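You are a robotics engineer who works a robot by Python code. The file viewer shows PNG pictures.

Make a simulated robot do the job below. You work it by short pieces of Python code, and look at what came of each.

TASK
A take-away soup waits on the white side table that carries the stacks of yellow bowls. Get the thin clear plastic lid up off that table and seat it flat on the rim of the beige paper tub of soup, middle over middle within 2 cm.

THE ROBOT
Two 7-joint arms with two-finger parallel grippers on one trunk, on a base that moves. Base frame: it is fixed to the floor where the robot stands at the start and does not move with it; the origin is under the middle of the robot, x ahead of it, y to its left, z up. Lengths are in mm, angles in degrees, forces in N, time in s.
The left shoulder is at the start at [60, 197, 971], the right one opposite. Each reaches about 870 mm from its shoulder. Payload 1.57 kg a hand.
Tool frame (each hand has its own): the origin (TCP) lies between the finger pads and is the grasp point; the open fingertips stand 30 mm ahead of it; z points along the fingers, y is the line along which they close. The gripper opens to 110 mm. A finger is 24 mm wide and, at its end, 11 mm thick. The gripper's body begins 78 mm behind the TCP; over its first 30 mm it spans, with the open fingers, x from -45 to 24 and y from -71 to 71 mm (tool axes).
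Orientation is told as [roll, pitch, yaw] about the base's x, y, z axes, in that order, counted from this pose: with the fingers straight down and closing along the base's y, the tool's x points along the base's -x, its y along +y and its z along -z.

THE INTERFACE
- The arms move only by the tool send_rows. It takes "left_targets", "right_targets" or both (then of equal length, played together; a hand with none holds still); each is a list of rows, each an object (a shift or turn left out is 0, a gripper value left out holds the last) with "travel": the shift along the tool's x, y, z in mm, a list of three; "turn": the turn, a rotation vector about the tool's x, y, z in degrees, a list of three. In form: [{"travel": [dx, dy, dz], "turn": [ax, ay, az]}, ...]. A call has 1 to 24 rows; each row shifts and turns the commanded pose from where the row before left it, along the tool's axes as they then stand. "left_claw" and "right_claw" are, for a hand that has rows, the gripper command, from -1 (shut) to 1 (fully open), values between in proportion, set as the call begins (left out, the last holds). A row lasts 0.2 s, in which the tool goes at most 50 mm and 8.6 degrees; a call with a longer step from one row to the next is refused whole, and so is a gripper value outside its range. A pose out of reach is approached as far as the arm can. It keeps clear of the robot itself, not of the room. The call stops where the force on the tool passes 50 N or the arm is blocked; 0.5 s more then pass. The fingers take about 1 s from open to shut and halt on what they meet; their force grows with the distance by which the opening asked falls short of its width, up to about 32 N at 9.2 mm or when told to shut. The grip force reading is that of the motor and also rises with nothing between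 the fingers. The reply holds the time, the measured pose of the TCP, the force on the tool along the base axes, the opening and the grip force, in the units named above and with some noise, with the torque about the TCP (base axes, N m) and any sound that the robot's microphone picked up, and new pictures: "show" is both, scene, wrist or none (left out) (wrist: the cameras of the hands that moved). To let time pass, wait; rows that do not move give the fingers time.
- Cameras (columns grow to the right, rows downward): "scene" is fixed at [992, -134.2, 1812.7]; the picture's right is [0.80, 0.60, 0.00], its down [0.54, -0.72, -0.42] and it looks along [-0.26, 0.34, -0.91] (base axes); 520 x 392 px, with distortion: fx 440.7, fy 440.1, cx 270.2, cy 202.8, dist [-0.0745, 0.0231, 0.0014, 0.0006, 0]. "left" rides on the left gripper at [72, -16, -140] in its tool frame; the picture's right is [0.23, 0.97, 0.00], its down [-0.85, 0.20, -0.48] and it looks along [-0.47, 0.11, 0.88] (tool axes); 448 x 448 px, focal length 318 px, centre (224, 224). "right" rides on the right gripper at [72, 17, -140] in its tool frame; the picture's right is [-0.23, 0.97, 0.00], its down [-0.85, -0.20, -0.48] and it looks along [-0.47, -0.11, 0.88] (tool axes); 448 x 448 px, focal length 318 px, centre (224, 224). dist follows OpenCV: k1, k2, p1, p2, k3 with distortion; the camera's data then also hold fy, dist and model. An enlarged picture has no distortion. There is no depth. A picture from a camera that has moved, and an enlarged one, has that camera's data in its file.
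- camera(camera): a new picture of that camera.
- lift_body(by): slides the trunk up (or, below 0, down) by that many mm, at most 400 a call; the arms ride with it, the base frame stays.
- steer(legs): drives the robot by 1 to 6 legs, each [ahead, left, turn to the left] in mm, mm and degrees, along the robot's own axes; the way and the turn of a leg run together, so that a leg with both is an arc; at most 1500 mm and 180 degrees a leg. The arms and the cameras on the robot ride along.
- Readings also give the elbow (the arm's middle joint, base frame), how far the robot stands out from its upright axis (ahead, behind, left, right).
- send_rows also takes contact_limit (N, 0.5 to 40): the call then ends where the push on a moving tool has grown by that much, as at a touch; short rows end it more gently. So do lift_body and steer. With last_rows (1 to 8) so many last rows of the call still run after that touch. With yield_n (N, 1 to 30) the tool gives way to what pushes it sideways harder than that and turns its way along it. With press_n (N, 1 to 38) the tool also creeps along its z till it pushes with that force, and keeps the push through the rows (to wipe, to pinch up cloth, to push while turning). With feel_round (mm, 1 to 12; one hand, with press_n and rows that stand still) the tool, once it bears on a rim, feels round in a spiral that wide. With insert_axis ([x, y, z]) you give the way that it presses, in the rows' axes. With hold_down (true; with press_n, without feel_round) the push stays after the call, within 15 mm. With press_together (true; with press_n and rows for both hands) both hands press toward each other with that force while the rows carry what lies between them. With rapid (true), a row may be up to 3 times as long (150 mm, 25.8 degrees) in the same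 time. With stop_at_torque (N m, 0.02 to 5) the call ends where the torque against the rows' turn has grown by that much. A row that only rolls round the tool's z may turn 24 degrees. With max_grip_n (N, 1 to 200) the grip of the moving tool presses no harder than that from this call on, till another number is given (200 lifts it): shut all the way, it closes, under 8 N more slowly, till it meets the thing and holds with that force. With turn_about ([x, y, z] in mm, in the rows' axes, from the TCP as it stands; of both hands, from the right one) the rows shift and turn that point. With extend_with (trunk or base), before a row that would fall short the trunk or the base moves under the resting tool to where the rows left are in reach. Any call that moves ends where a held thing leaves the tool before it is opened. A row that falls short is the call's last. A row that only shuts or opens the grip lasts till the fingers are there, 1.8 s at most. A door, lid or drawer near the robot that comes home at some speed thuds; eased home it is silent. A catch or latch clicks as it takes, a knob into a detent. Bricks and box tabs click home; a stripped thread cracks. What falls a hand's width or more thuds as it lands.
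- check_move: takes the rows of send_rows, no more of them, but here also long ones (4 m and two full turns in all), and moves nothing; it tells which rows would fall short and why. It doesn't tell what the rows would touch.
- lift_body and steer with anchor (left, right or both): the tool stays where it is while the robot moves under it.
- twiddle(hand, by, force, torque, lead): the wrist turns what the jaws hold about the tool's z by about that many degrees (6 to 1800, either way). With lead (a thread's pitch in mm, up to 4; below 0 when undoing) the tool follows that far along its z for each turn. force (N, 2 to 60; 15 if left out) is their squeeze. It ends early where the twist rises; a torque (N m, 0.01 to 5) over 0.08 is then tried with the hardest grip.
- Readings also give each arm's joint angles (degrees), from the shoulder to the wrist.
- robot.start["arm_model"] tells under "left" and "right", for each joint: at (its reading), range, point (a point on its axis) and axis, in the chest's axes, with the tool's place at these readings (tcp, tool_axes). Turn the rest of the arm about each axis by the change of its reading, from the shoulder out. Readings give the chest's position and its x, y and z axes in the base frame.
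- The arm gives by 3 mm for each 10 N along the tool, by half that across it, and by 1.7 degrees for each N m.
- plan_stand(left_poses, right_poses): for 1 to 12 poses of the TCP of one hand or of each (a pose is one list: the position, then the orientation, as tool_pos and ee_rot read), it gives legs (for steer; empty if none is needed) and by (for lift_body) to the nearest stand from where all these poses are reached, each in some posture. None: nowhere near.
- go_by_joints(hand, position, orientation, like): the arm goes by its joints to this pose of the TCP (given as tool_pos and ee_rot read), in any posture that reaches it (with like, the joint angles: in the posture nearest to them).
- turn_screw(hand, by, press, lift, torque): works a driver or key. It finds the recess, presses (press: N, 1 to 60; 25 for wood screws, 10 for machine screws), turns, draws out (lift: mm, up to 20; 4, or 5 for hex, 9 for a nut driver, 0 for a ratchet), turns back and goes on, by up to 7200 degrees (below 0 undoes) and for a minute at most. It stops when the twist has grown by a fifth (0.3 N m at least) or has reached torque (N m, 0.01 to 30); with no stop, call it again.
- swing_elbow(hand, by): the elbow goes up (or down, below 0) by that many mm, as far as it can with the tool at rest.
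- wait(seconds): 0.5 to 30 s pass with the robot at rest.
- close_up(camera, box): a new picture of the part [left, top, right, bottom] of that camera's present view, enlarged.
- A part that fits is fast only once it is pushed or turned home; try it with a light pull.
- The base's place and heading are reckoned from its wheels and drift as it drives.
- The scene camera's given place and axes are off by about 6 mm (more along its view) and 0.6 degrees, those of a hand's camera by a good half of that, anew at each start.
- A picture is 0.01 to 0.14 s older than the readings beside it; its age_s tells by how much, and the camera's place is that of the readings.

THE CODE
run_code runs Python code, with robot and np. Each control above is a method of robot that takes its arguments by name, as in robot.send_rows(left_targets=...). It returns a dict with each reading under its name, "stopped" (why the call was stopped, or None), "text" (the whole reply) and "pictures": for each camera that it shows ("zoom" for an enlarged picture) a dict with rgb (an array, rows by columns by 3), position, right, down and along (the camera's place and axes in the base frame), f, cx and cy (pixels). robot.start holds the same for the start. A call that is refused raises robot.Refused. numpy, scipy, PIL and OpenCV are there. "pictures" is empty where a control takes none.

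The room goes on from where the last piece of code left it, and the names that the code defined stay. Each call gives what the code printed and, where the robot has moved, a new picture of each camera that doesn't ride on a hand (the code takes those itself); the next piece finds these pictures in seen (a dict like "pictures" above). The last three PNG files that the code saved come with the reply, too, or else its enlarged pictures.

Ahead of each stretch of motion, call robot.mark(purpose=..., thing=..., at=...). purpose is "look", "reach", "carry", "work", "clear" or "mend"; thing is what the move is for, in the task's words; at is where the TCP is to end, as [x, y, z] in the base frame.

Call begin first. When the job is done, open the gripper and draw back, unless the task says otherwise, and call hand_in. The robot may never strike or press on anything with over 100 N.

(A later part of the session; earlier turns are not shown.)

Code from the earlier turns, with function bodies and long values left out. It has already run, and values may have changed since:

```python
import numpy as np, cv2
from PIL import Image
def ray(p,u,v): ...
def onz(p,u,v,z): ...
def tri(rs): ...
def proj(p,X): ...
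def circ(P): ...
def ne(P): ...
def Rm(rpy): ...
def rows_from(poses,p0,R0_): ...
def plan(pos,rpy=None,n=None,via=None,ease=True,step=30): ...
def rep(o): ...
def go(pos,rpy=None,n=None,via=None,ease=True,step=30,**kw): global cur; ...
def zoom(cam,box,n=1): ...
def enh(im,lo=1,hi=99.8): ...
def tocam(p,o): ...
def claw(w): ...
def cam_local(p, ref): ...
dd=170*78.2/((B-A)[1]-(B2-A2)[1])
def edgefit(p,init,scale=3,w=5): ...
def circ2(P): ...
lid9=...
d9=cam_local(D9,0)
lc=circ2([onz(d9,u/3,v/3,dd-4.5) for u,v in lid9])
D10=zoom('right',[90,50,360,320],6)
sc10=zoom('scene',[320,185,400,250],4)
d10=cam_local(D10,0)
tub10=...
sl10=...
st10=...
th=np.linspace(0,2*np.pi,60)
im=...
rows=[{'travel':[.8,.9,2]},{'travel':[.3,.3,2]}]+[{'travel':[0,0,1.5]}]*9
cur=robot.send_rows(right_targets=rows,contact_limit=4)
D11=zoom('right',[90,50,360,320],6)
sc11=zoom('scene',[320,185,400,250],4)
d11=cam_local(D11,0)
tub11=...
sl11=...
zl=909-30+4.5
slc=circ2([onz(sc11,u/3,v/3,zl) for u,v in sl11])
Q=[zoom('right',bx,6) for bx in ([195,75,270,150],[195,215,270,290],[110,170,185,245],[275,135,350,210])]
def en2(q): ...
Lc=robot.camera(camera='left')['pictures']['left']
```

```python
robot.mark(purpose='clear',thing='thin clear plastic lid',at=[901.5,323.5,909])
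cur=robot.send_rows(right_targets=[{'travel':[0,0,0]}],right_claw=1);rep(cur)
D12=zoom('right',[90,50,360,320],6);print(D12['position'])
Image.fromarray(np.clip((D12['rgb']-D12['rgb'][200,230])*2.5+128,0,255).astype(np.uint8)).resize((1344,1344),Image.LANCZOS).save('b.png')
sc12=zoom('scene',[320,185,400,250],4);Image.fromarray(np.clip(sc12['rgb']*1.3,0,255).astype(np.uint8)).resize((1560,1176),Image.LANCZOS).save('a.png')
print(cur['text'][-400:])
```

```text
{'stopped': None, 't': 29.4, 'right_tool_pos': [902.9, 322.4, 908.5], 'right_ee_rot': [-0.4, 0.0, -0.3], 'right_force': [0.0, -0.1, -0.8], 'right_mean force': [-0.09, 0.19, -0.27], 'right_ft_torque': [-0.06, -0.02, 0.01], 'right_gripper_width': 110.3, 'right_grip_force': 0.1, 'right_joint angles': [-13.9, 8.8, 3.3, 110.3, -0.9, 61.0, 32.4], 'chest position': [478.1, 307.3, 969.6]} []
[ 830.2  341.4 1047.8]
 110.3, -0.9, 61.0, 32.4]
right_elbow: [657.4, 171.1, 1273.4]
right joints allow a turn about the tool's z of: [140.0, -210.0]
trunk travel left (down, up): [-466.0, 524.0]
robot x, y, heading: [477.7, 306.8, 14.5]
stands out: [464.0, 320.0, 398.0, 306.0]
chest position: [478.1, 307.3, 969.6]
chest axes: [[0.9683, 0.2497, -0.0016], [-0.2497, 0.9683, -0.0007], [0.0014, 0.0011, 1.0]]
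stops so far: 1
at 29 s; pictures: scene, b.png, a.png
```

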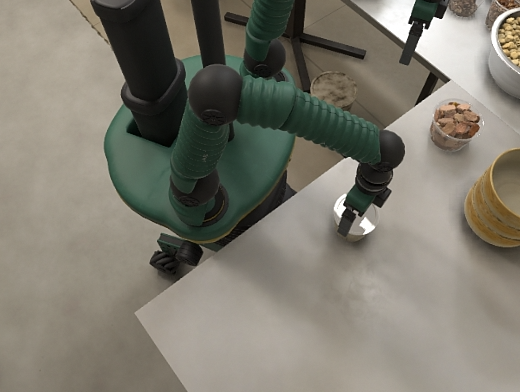

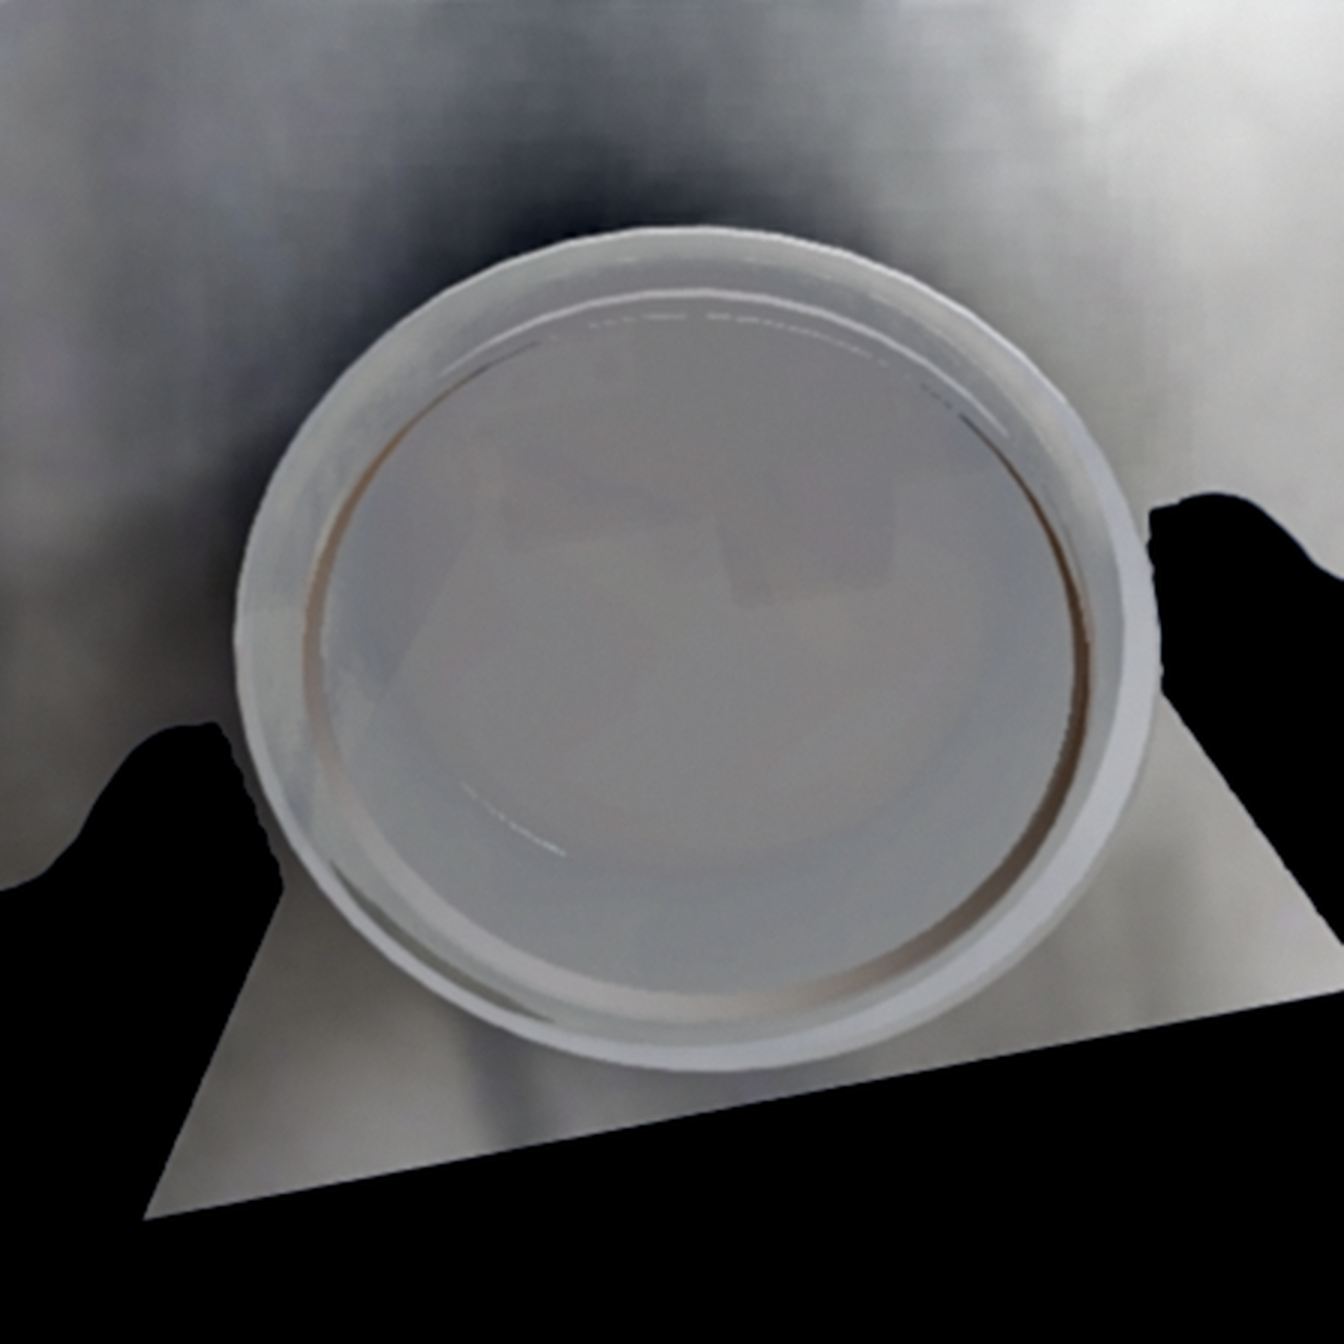

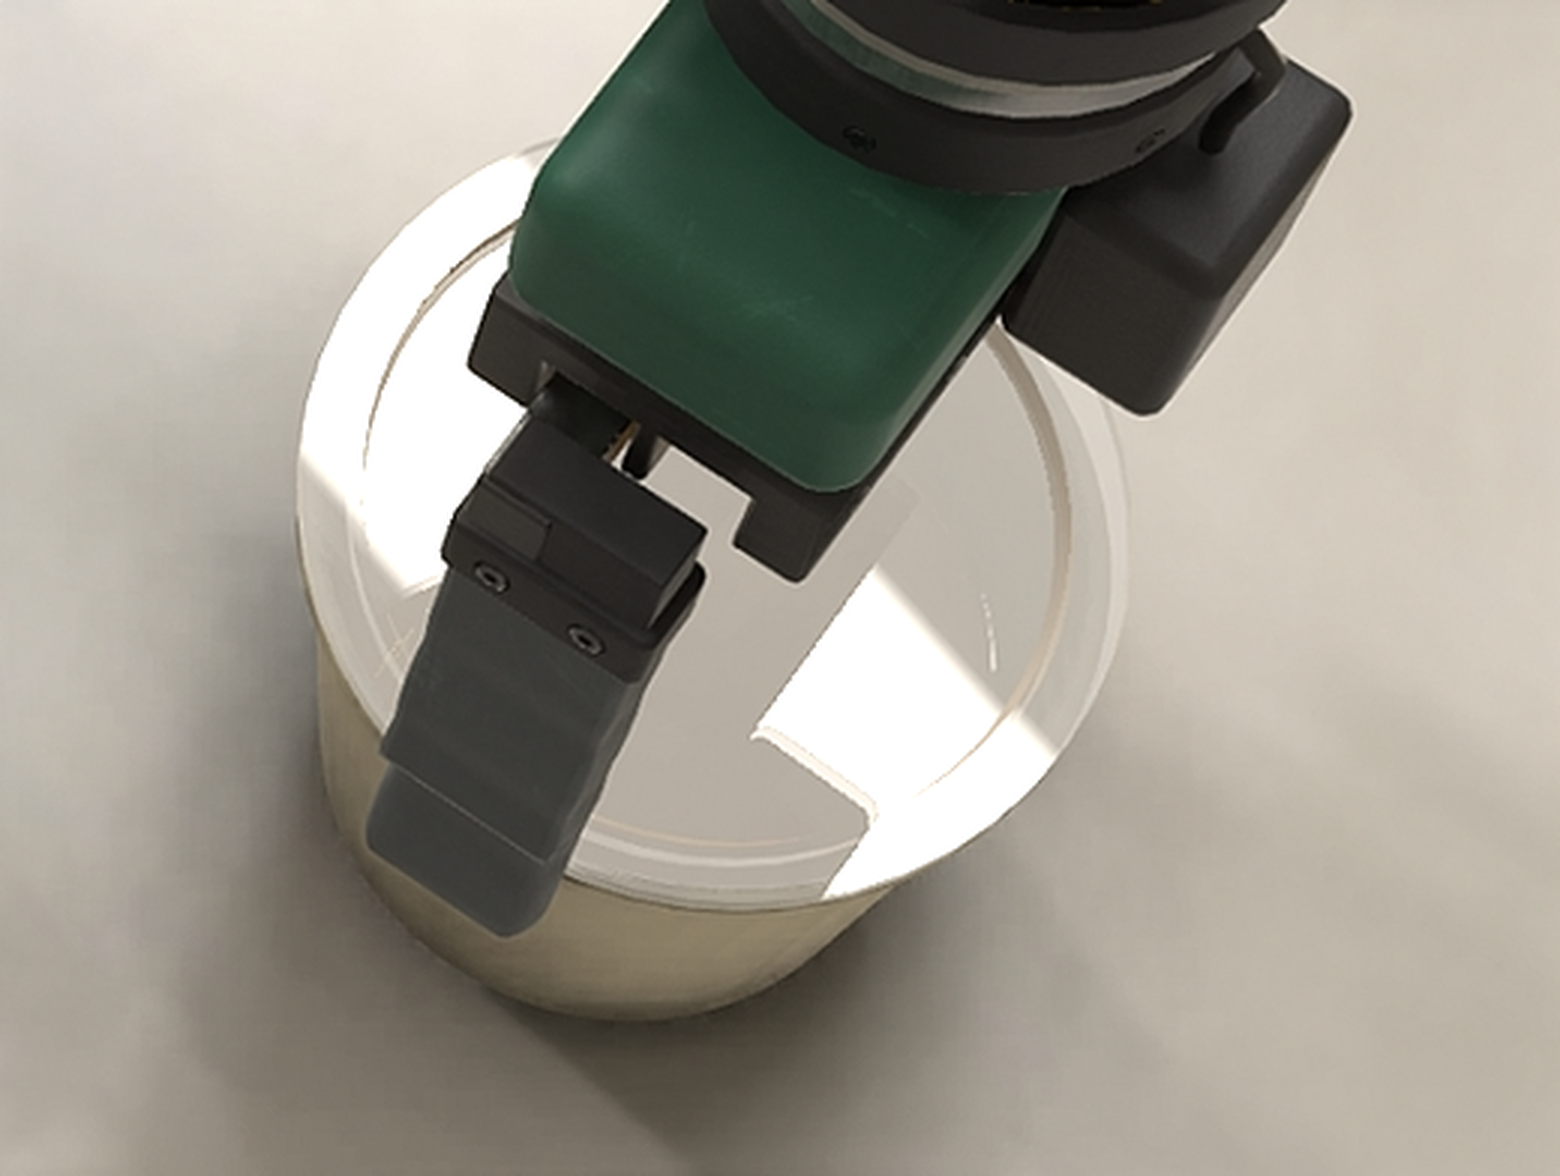

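```python
from scipy.optimize import least_squares
d12=cam_local(D12,0)
lid12=[(695,226),(570,240),(450,289),(345,370),(275,475),(243,570),(235,660),(255,775),(310,875),(400,970),(540,1043),(710,1070),(860,1045),(990,978),(1090,880),(1145,760),(1160,660),(1140,535),(1090,425),(1010,335),(920,272),(810,236)]
sl12=[(550,140),(455,185),(380,255),(322,350),(297,470),(306,590),(360,705),(580,884),(740,910),(860,895),(965,845),(1065,745),(1118,630),(1128,540),(1112,425)]
def fitc(p,pts,D,x0):
    def res(x):
        n=np.array([x[3],x[4],1.]);n/=np.linalg.norm(n);o=[]
        for u,v in pts:
            oo,d=ray(p,u/3,v/3);X=oo+d*((x[:3]-oo)@n)/(d@n);o.append(np.linalg.norm(X-x[:3])-D/2)
        return o
    r=least_squares(res,x0);return r.x.round(3),np.std(r.fun).round(2)
print(fitc(d12,lid12,107.9,[-72,-14,173,0,0]),fitc(d9,lid9,107.9,[-72,-14,173,0,0]))
tub12=[(1100,500),(1121,590),(1123,660),(1105,750),(1060,840),(980,935),(860,1012),(700,1044),(560,1024),(450,978),(370,912),(300,812),(255,700),(246,620),(256,540)]
print(circ2([onz(d12,u/3,v/3,dd-4.5+8.5) for u,v in tub12]))
print(circ2([onz(sc12,u/3,v/3,zl-2.5) for u,v in sl12]),circ2([onz(sc10,u/3,v/3,zl-8.5) for u,v in st10]))
Q=[zoom('right',bx,6) for bx in ([230,80,305,155],[135,200,210,275],[120,100,195,175],[265,150,340,225])]
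Image.fromarray(np.vstack([np.hstack([en2(q) for q in Q[:2]]),np.hstack([en2(q) for q in Q[2:]])])).resize((1500,1500),Image.LANCZOS).save('b.png')
sc13=zoom('scene',[320,185,400,250],4);Image.fromarray(np.clip(sc13['rgb'],0,255).astype(np.uint8)).resize((1560,1176),Image.LANCZOS).save('a.png')
```

```text
(array([-7.25060e+01, -1.38170e+01,  1.72606e+02,  4.00000e-02,
        4.50000e-02]), np.float64(0.18)) (array([-7.28340e+01, -1.43960e+01,  1.71587e+02, -5.00000e-03,
       -2.20000e-02]), np.float64(0.14))
(array([-71.98, -14.47]), np.float64(105.48), np.float64(0.37))
(array([904.29, 313.41]), np.float64(108.6), np.float64(0.77)) (array([904.98, 313.25]), np.float64(105.26), np.float64(0.2))
at 29 s; pictures: b.png, a.png
```

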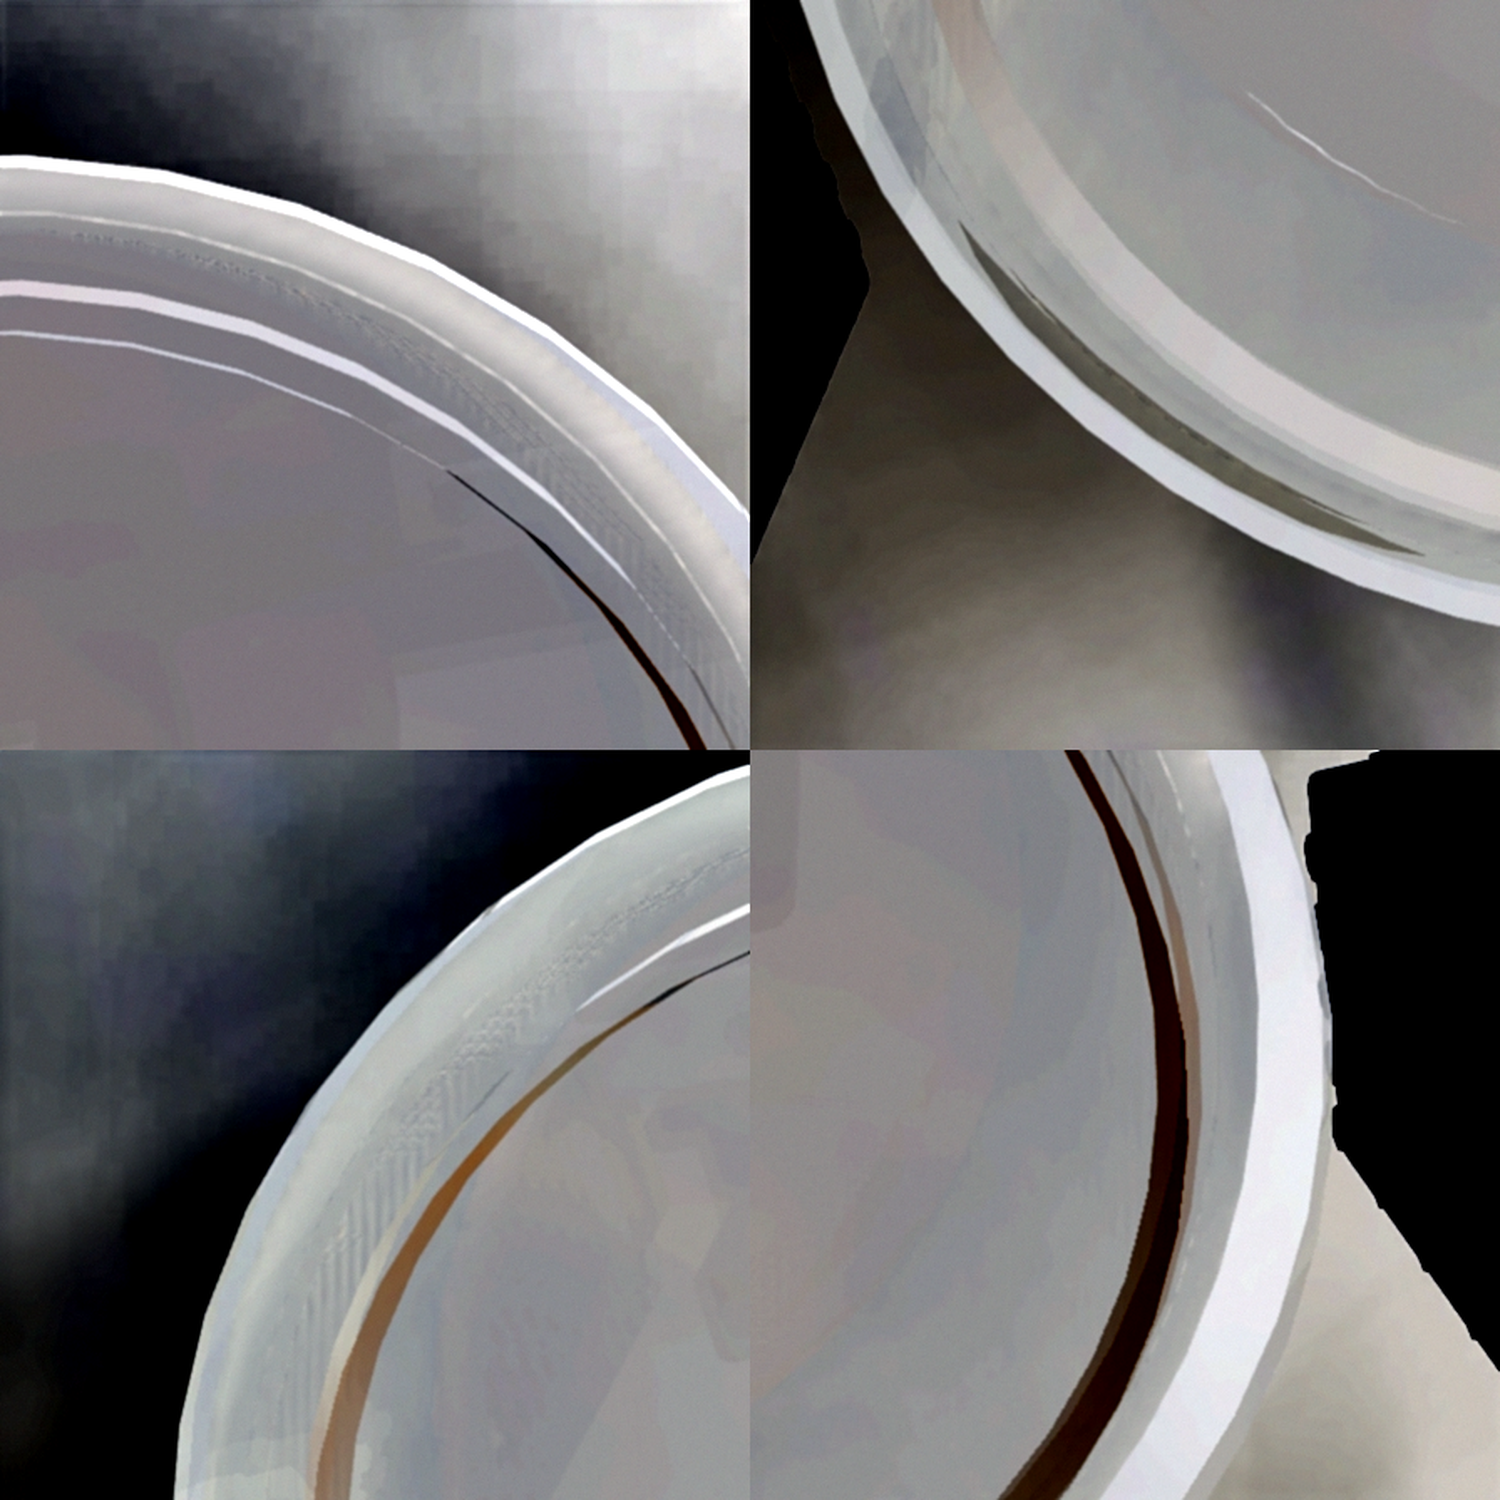

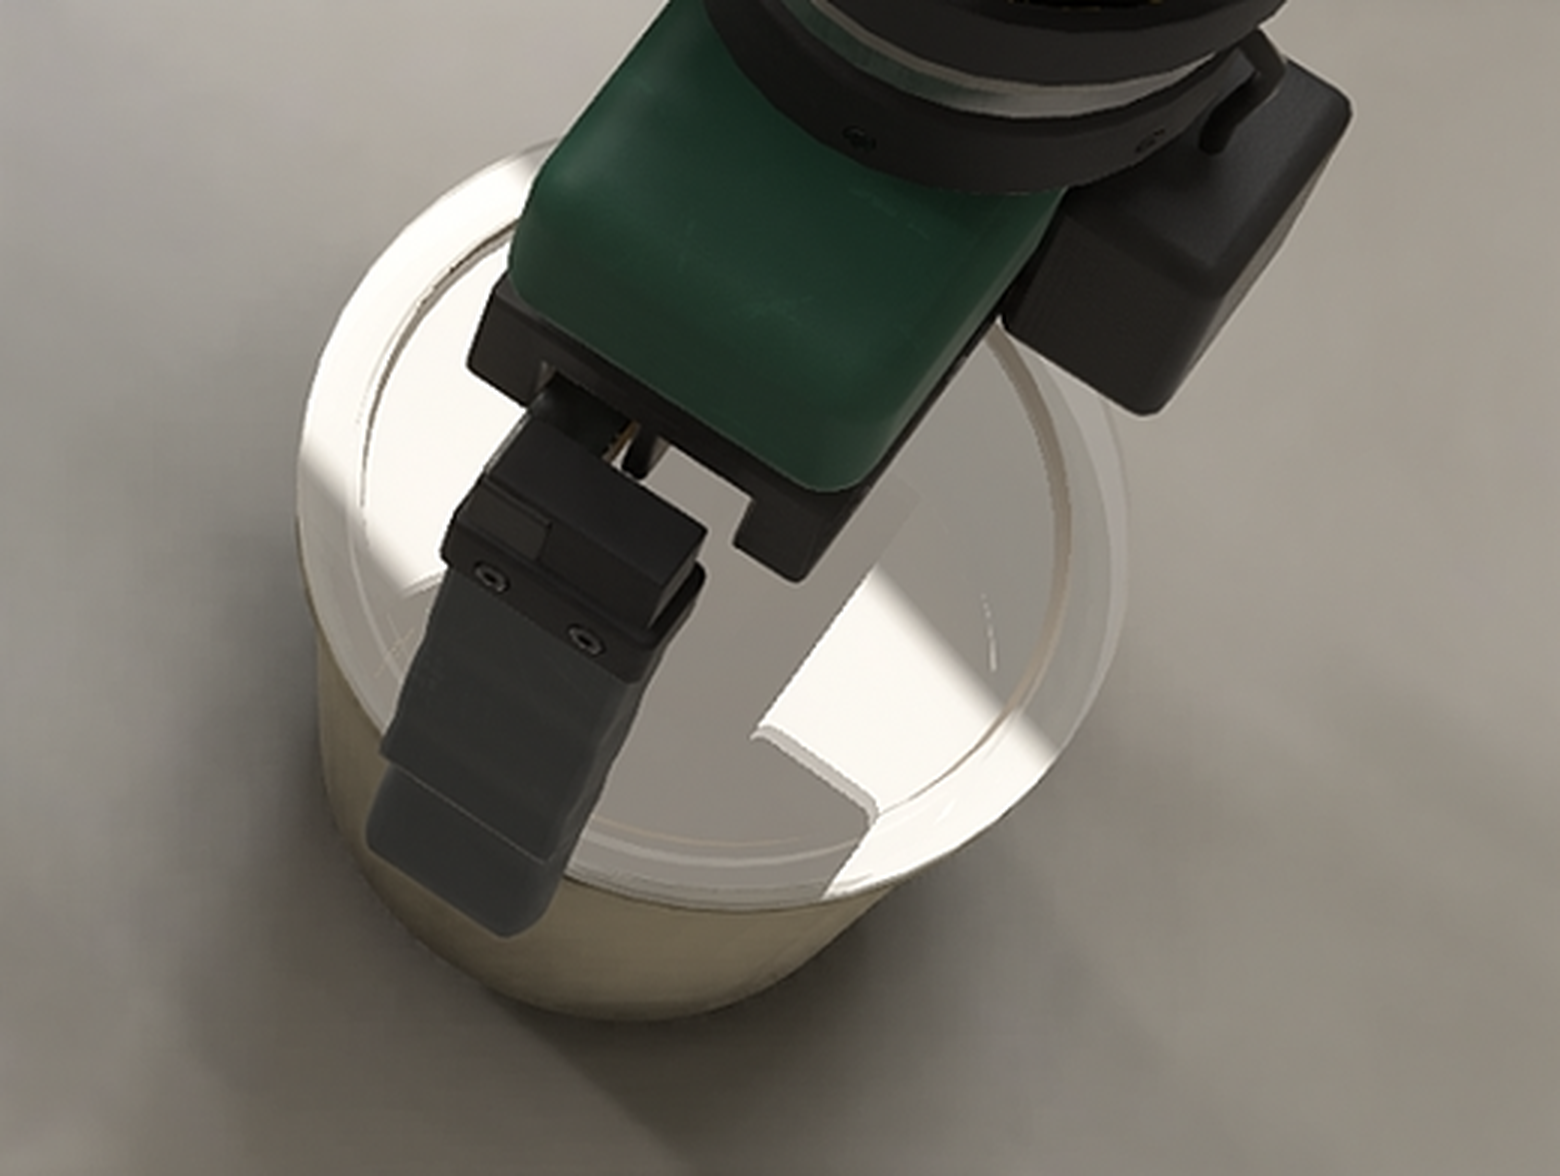

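```python
robot.mark(purpose='work',thing='thin clear plastic lid',at=[903.5,321,909])
cur=robot.send_rows(right_targets=[{'travel':[-.5,-.75,0]}]*3);rep(cur)
D13=zoom('right',[90,50,360,320],6);print(D13['position'])
Image.fromarray(np.clip((D13['rgb']-D13['rgb'][200,230])*2.5+128,0,255).astype(np.uint8)).resize((1344,1344),Image.LANCZOS).save('b.png')
sc13=zoom('scene',[320,185,400,250],4);Image.fromarray(np.clip(sc13['rgb']*1.2,0,255).astype(np.uint8)).resize((1560,1176),Image.LANCZOS).save('a.png')
print(cur['text'][-200:])
```

```text
{'stopped': None, 't': 30.5, 'right_tool_pos': [903.8, 321.0, 908.4], 'right_ee_rot': [-0.4, 0.0, -0.3], 'right_force': [0.1, 0.9, -1.0], 'right_ft_torque': [0.02, 0.03, -0.02], 'right_gripper_width': 110.3, 'right_grip_force': 0.1, 'right_joint angles': [-13.7, 8.7, 3.1, 110.4, -0.8, 60.9, 31.9], 'chest position': [478.0, 307.5, 969.6]} []
[ 831.1  337.8 1047. ]
, 306.8, 14.5]
stands out: [465.0, 320.0, 398.0, 306.0]
chest position: [478.0, 307.5, 969.6]
chest axes: [[0.9683, 0.2497, -0.0016], [-0.2497, 0.9683, -0.0008], [0.0013, 0.0012, 1.0]]
stops so far: 1
at 30 s; pictures: scene, b.png, a.png
```

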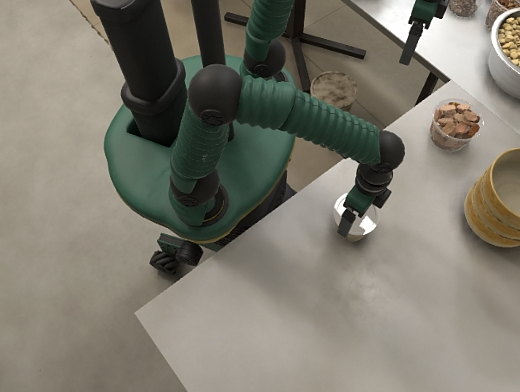

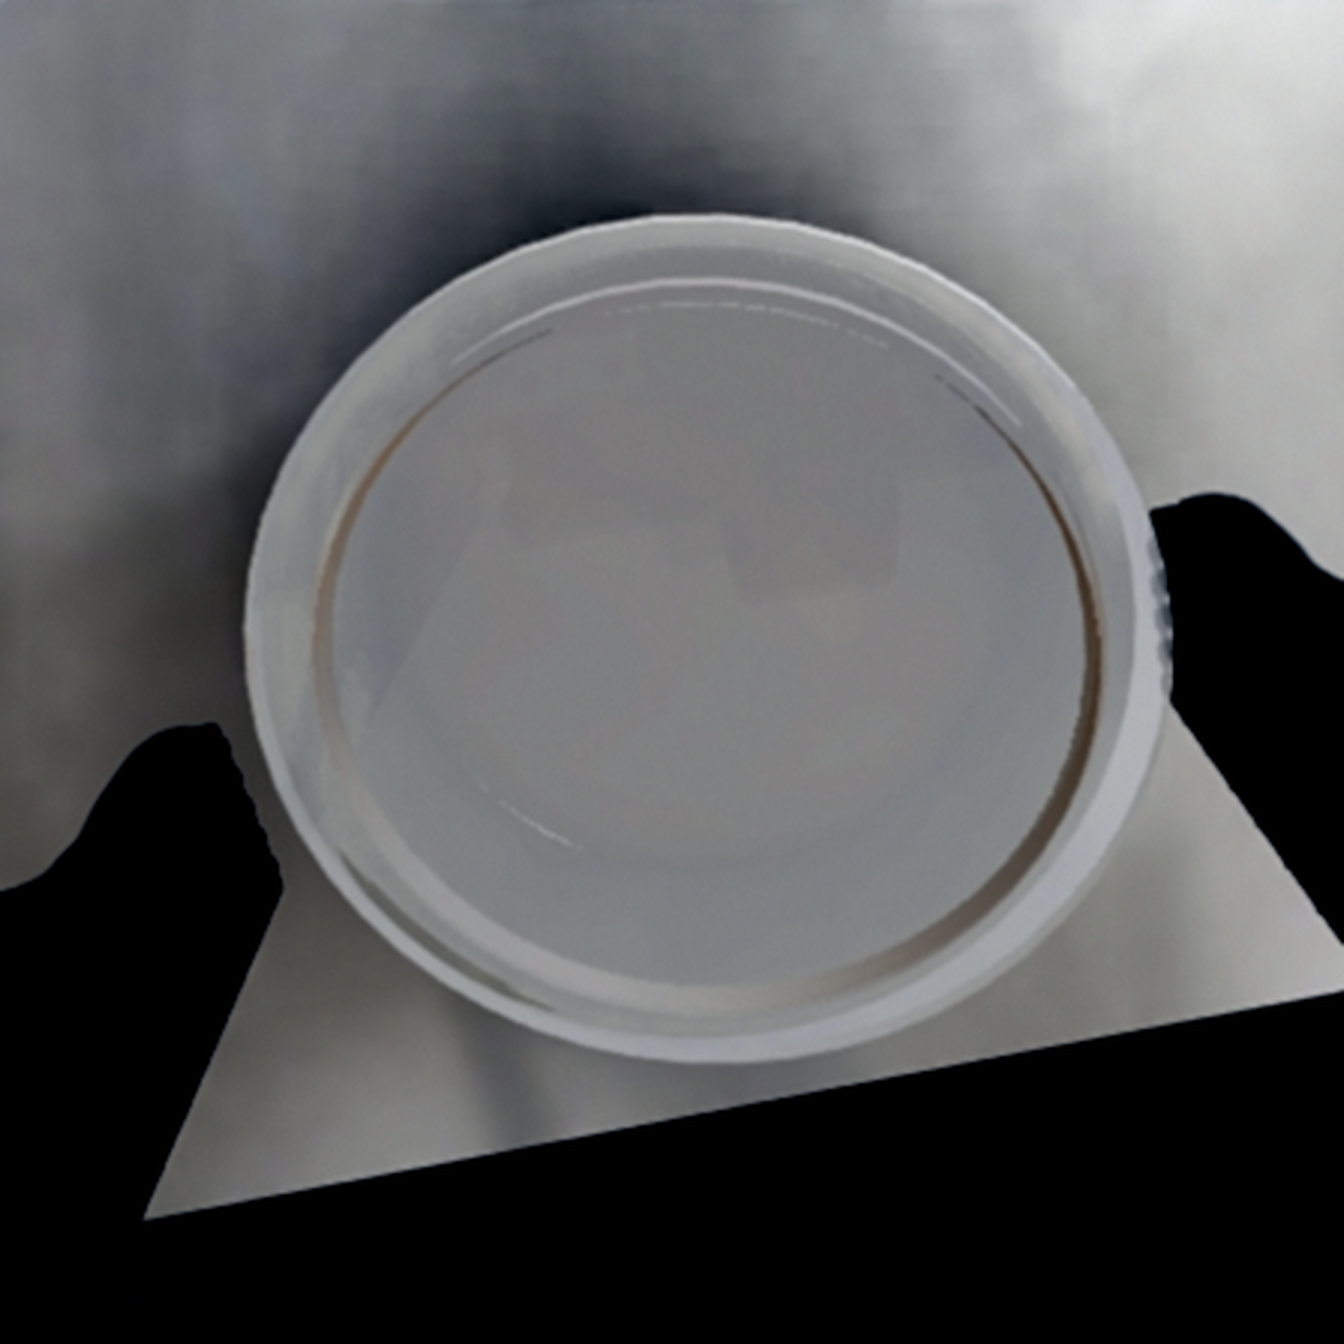

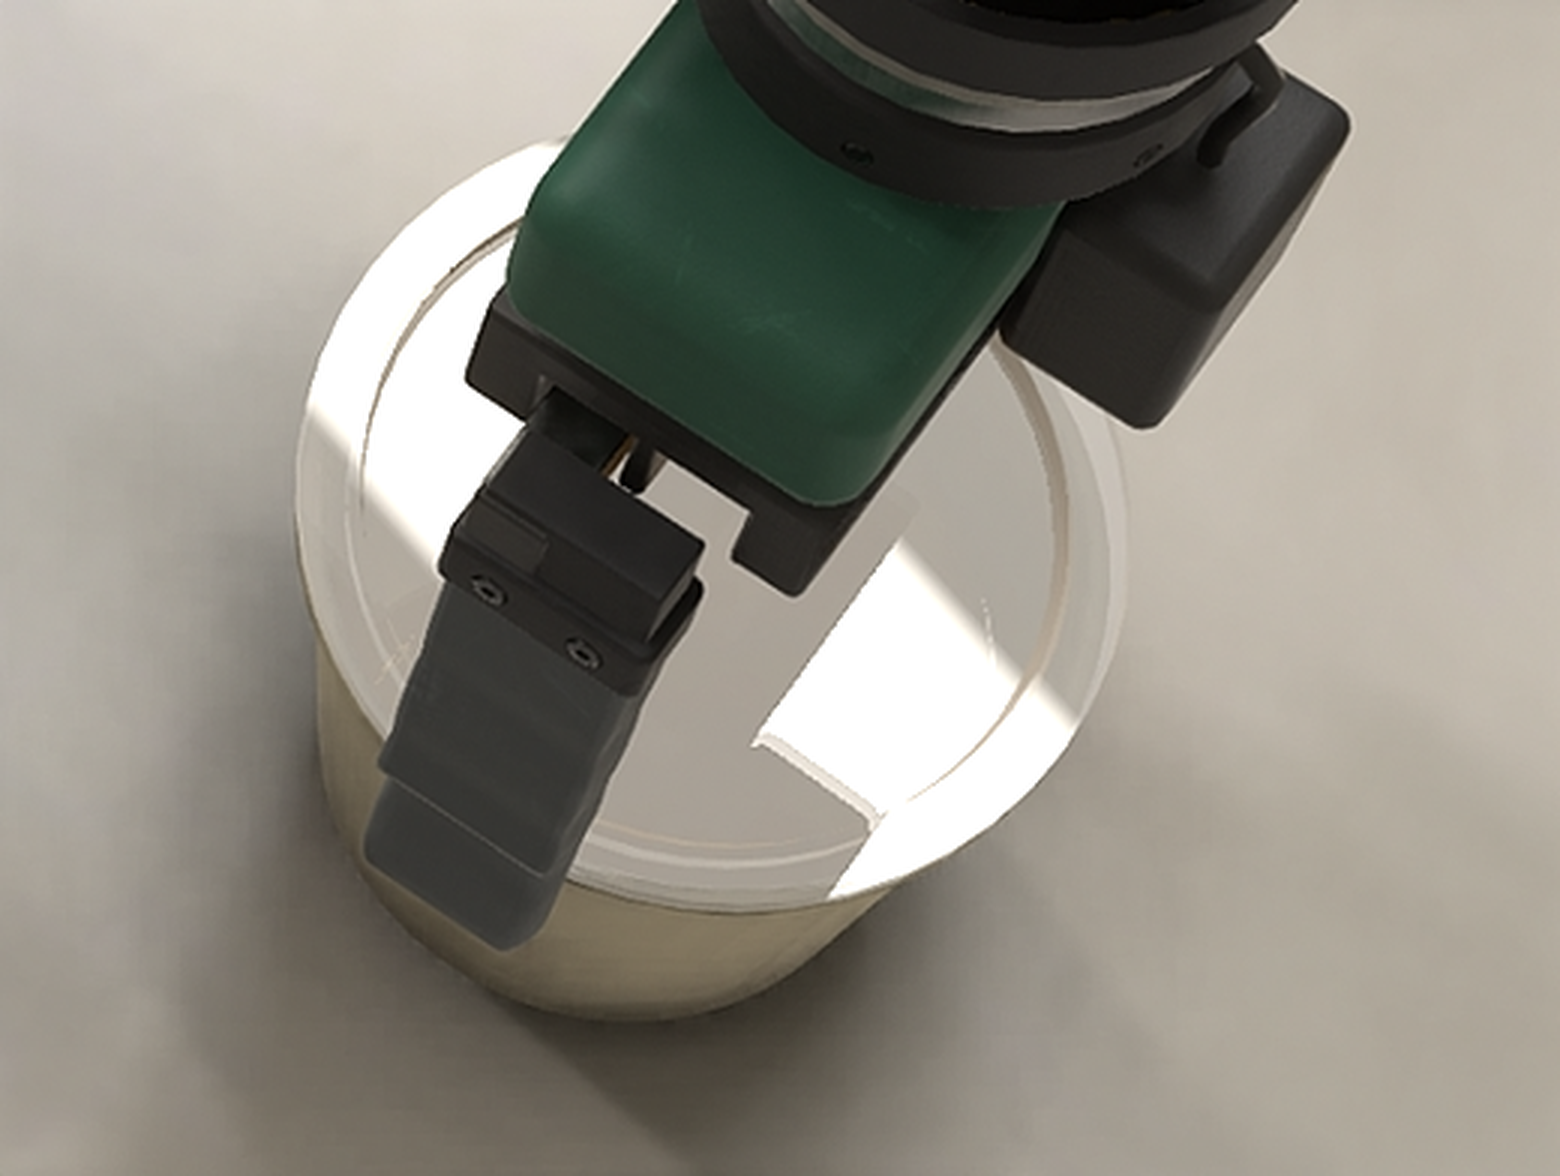

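```python
robot.mark(purpose='work',thing='thin clear plastic lid',at=[898,323,909])
cur=robot.send_rows(right_targets=[{'travel':t} for t in ([1,1.5,-.3],[.3,.2,-5],[1,0,-6])]);rep(cur)
rows=[{'travel':t} for t in ([1.5,0,-.5],[1.5,0,0],[.7,0,1],[0,0,2],[0,0,2])]+[{'travel':[0,0,1]}]*12
cur=robot.send_rows(right_targets=rows,right_claw=claw(44),contact_limit=12);rep(cur)
def look():
    D=zoom('right',[90,50,360,320],6);print(D['position'])
    Image.fromarray(np.clip((D['rgb']-D['rgb'][150,230])*2.5+128,0,255).astype(np.uint8)).resize((1344,1344),Image.LANCZOS).save('b.png')
    sc=zoom('scene',[320,185,400,250],4);Image.fromarray(np.clip(sc['rgb']*1.2,0,255).astype(np.uint8)).resize((1560,1176),Image.LANCZOS).save('a.png')
    return D,sc
D14,sc14=look();print(cur['text'][-400:])
```

```text
{'stopped': None, 't': 31.4, 'right_tool_pos': [900.6, 322.8, 920.9], 'right_ee_rot': [-0.4, 0.0, -0.3], 'right_force': [1.0, -0.4, -1.3], 'right_ft_torque': [0.0, 0.01, 0.0], 'right_gripper_width': 110.3, 'right_grip_force': 0.0, 'right_joint angles': [-13.9, 7.8, 3.3, 109.5, -0.8, 62.8, 32.4], 'chest position': [477.9, 307.3, 969.6]} []
{'stopped': "stopped in row 17 (right hand): the force on the tool changed by as much as was asked; the commanded pose now lies on the row's line, as far along as the tool got", 't': 35.3, 'right_tool_pos': [896.5, 322.7, 909.5], 'right_ee_rot': [-0.4, 0.2, -0.4], 'right_force': [-1.1, 0.6, 6.8], 'right_ft_torque': [0.16, 0.16, 0.03], 'right_gripper_width': 52.5, 'right_grip_force': 1.9, 'right_joint angles': [-14.1, 8.4, 3.5, 110.9, -0.8, 61.1, 32.7], 'chest position': [477.1, 307.9, 971.0]} []
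[ 826.2   340.4  1047.55]
0, 524.0]
robot x, y, heading: [477.7, 306.8, 14.5]
stands out: [461.0, 320.0, 398.0, 306.0]
chest position: [477.1, 307.9, 971.0]
chest axes: [[0.9683, 0.2496, -0.0009], [-0.2496, 0.9683, -0.0007], [0.0007, 0.0009, 1.0]]
stops so far: 1
stopped in row 17 (right hand): the force on the tool changed by as much as was asked; the commanded pose now lies on the row's line, as far along as the tool got
at 36 s; pictures: scene, b.png, a.png
```

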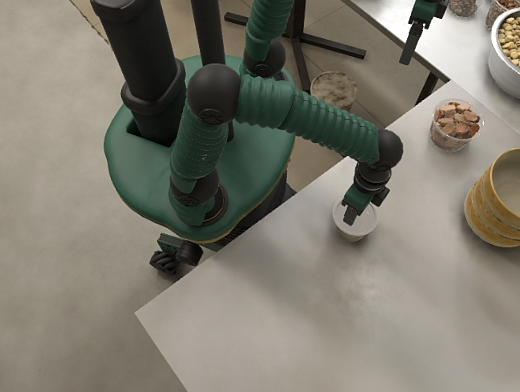

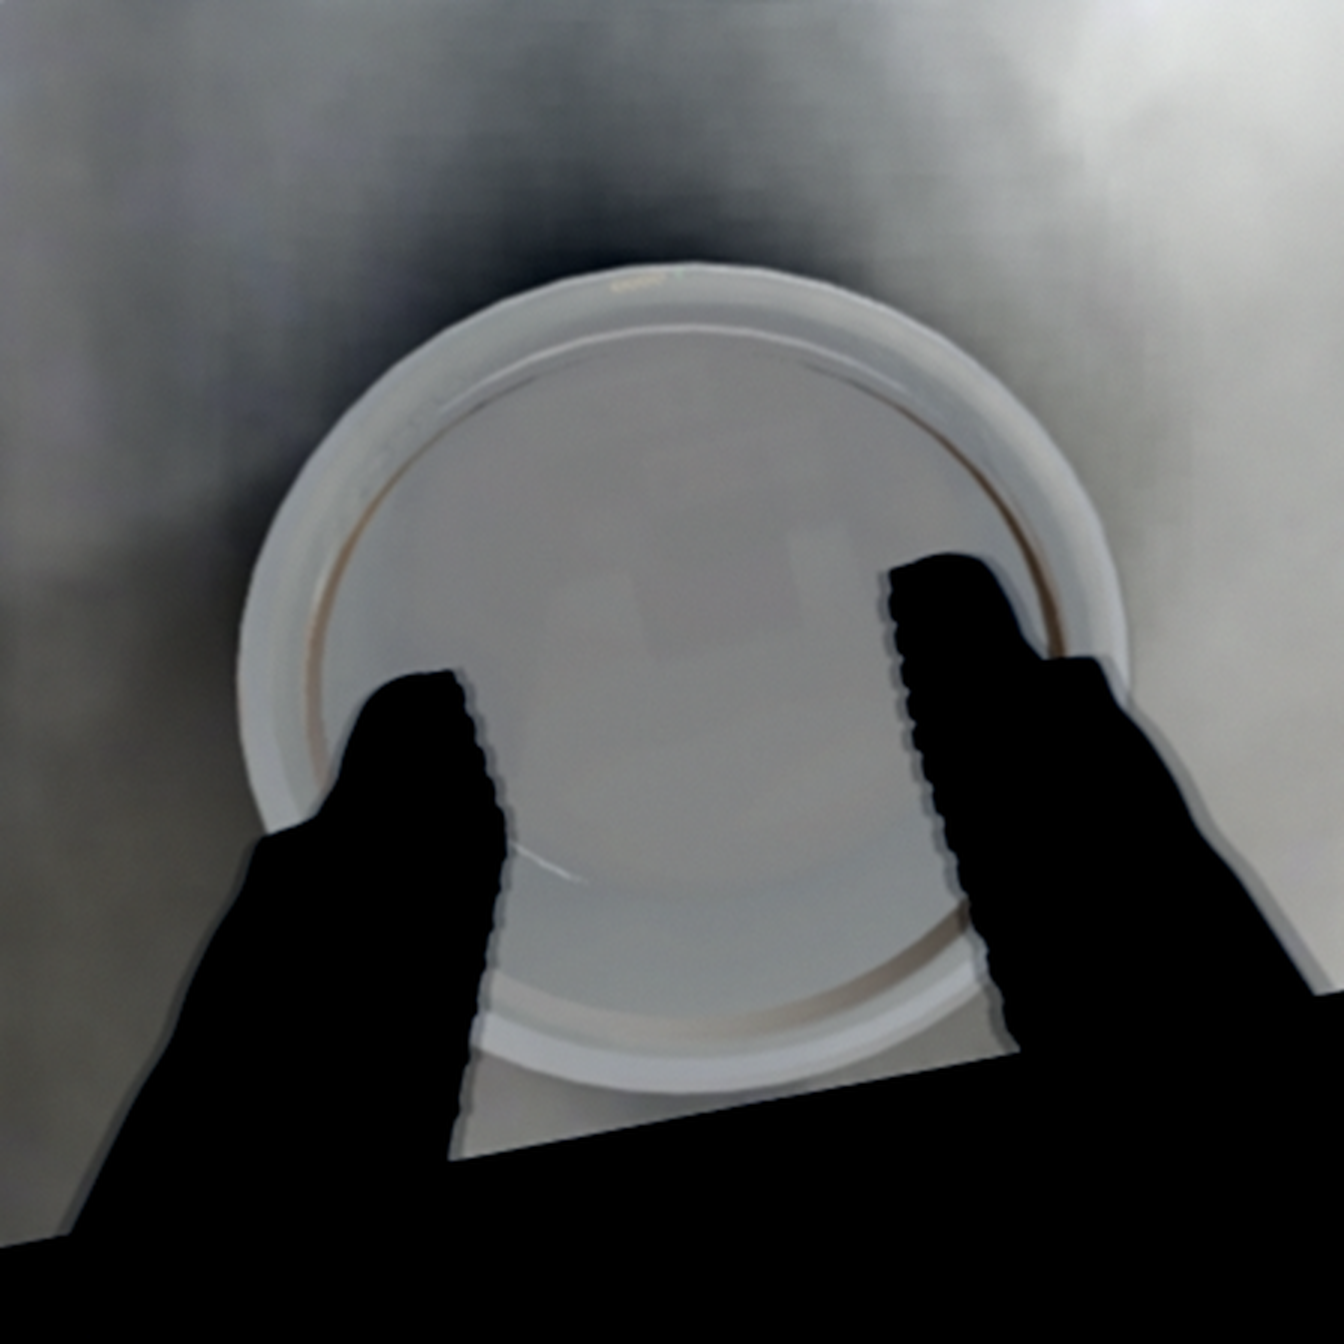

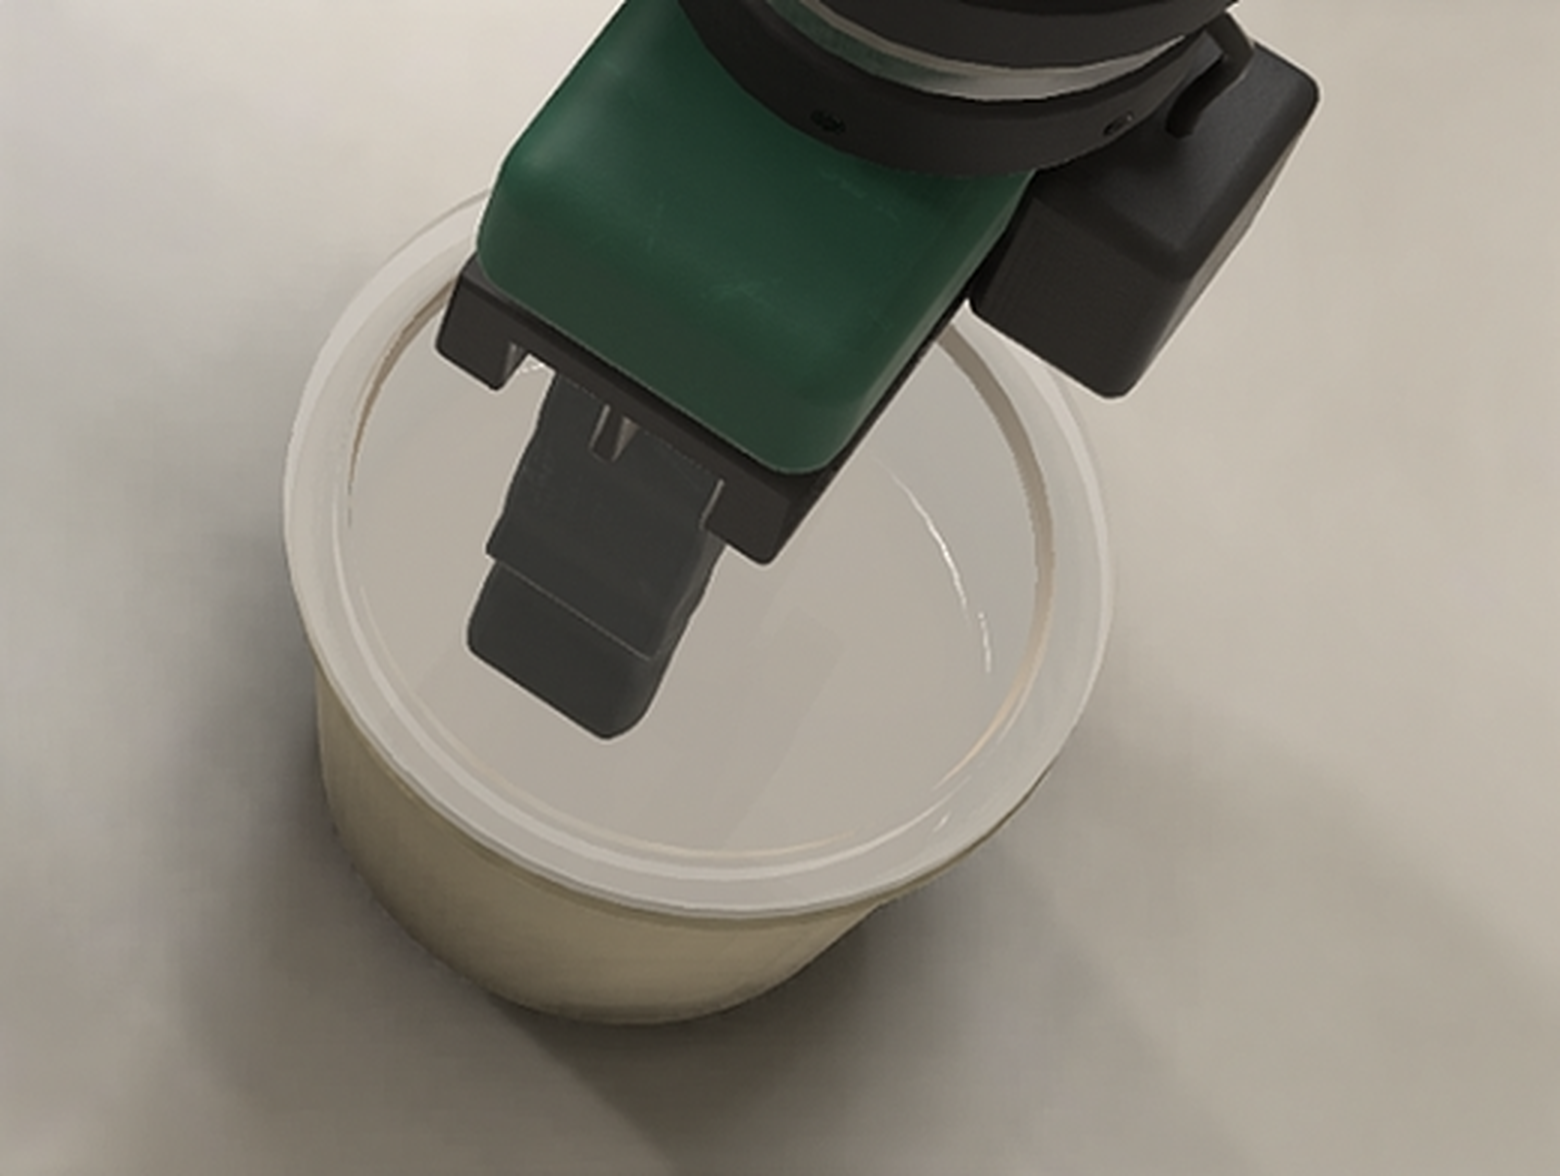

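```python
D15,sc15=look()
d14=cam_local(D14,0)
lid14=[(695,262),(575,277),(460,322),(355,402),(285,497),(248,595),(237,690),(262,825),(480,1047),(580,1081),(690,1093),(800,1080),(900,1042),(975,992),(1131,660),(1110,540),(1060,445),(990,368),(900,305),(800,271)]
print(fitc(d14,lid14,107.9,[-72,-14,173,0,0]))
Q=[zoom('right',bx,6) for bx in ([195,85,270,160],[195,215,270,290],[120,140,195,215],[260,110,335,185])]
Image.fromarray(np.vstack([np.hstack([en2(q) for q in Q[:2]]),np.hstack([en2(q) for q in Q[2:]])])).resize((1500,1500),Image.LANCZOS).save('c.png')
```

```text
[ 827.8  339.9 1048.3]
(array([-7.67920e+01, -1.54900e+01,  1.76689e+02, -3.00000e-03,
       -1.60000e-02]), np.float64(0.21))
at 36 s; pictures: b.png, a.png, c.png
```

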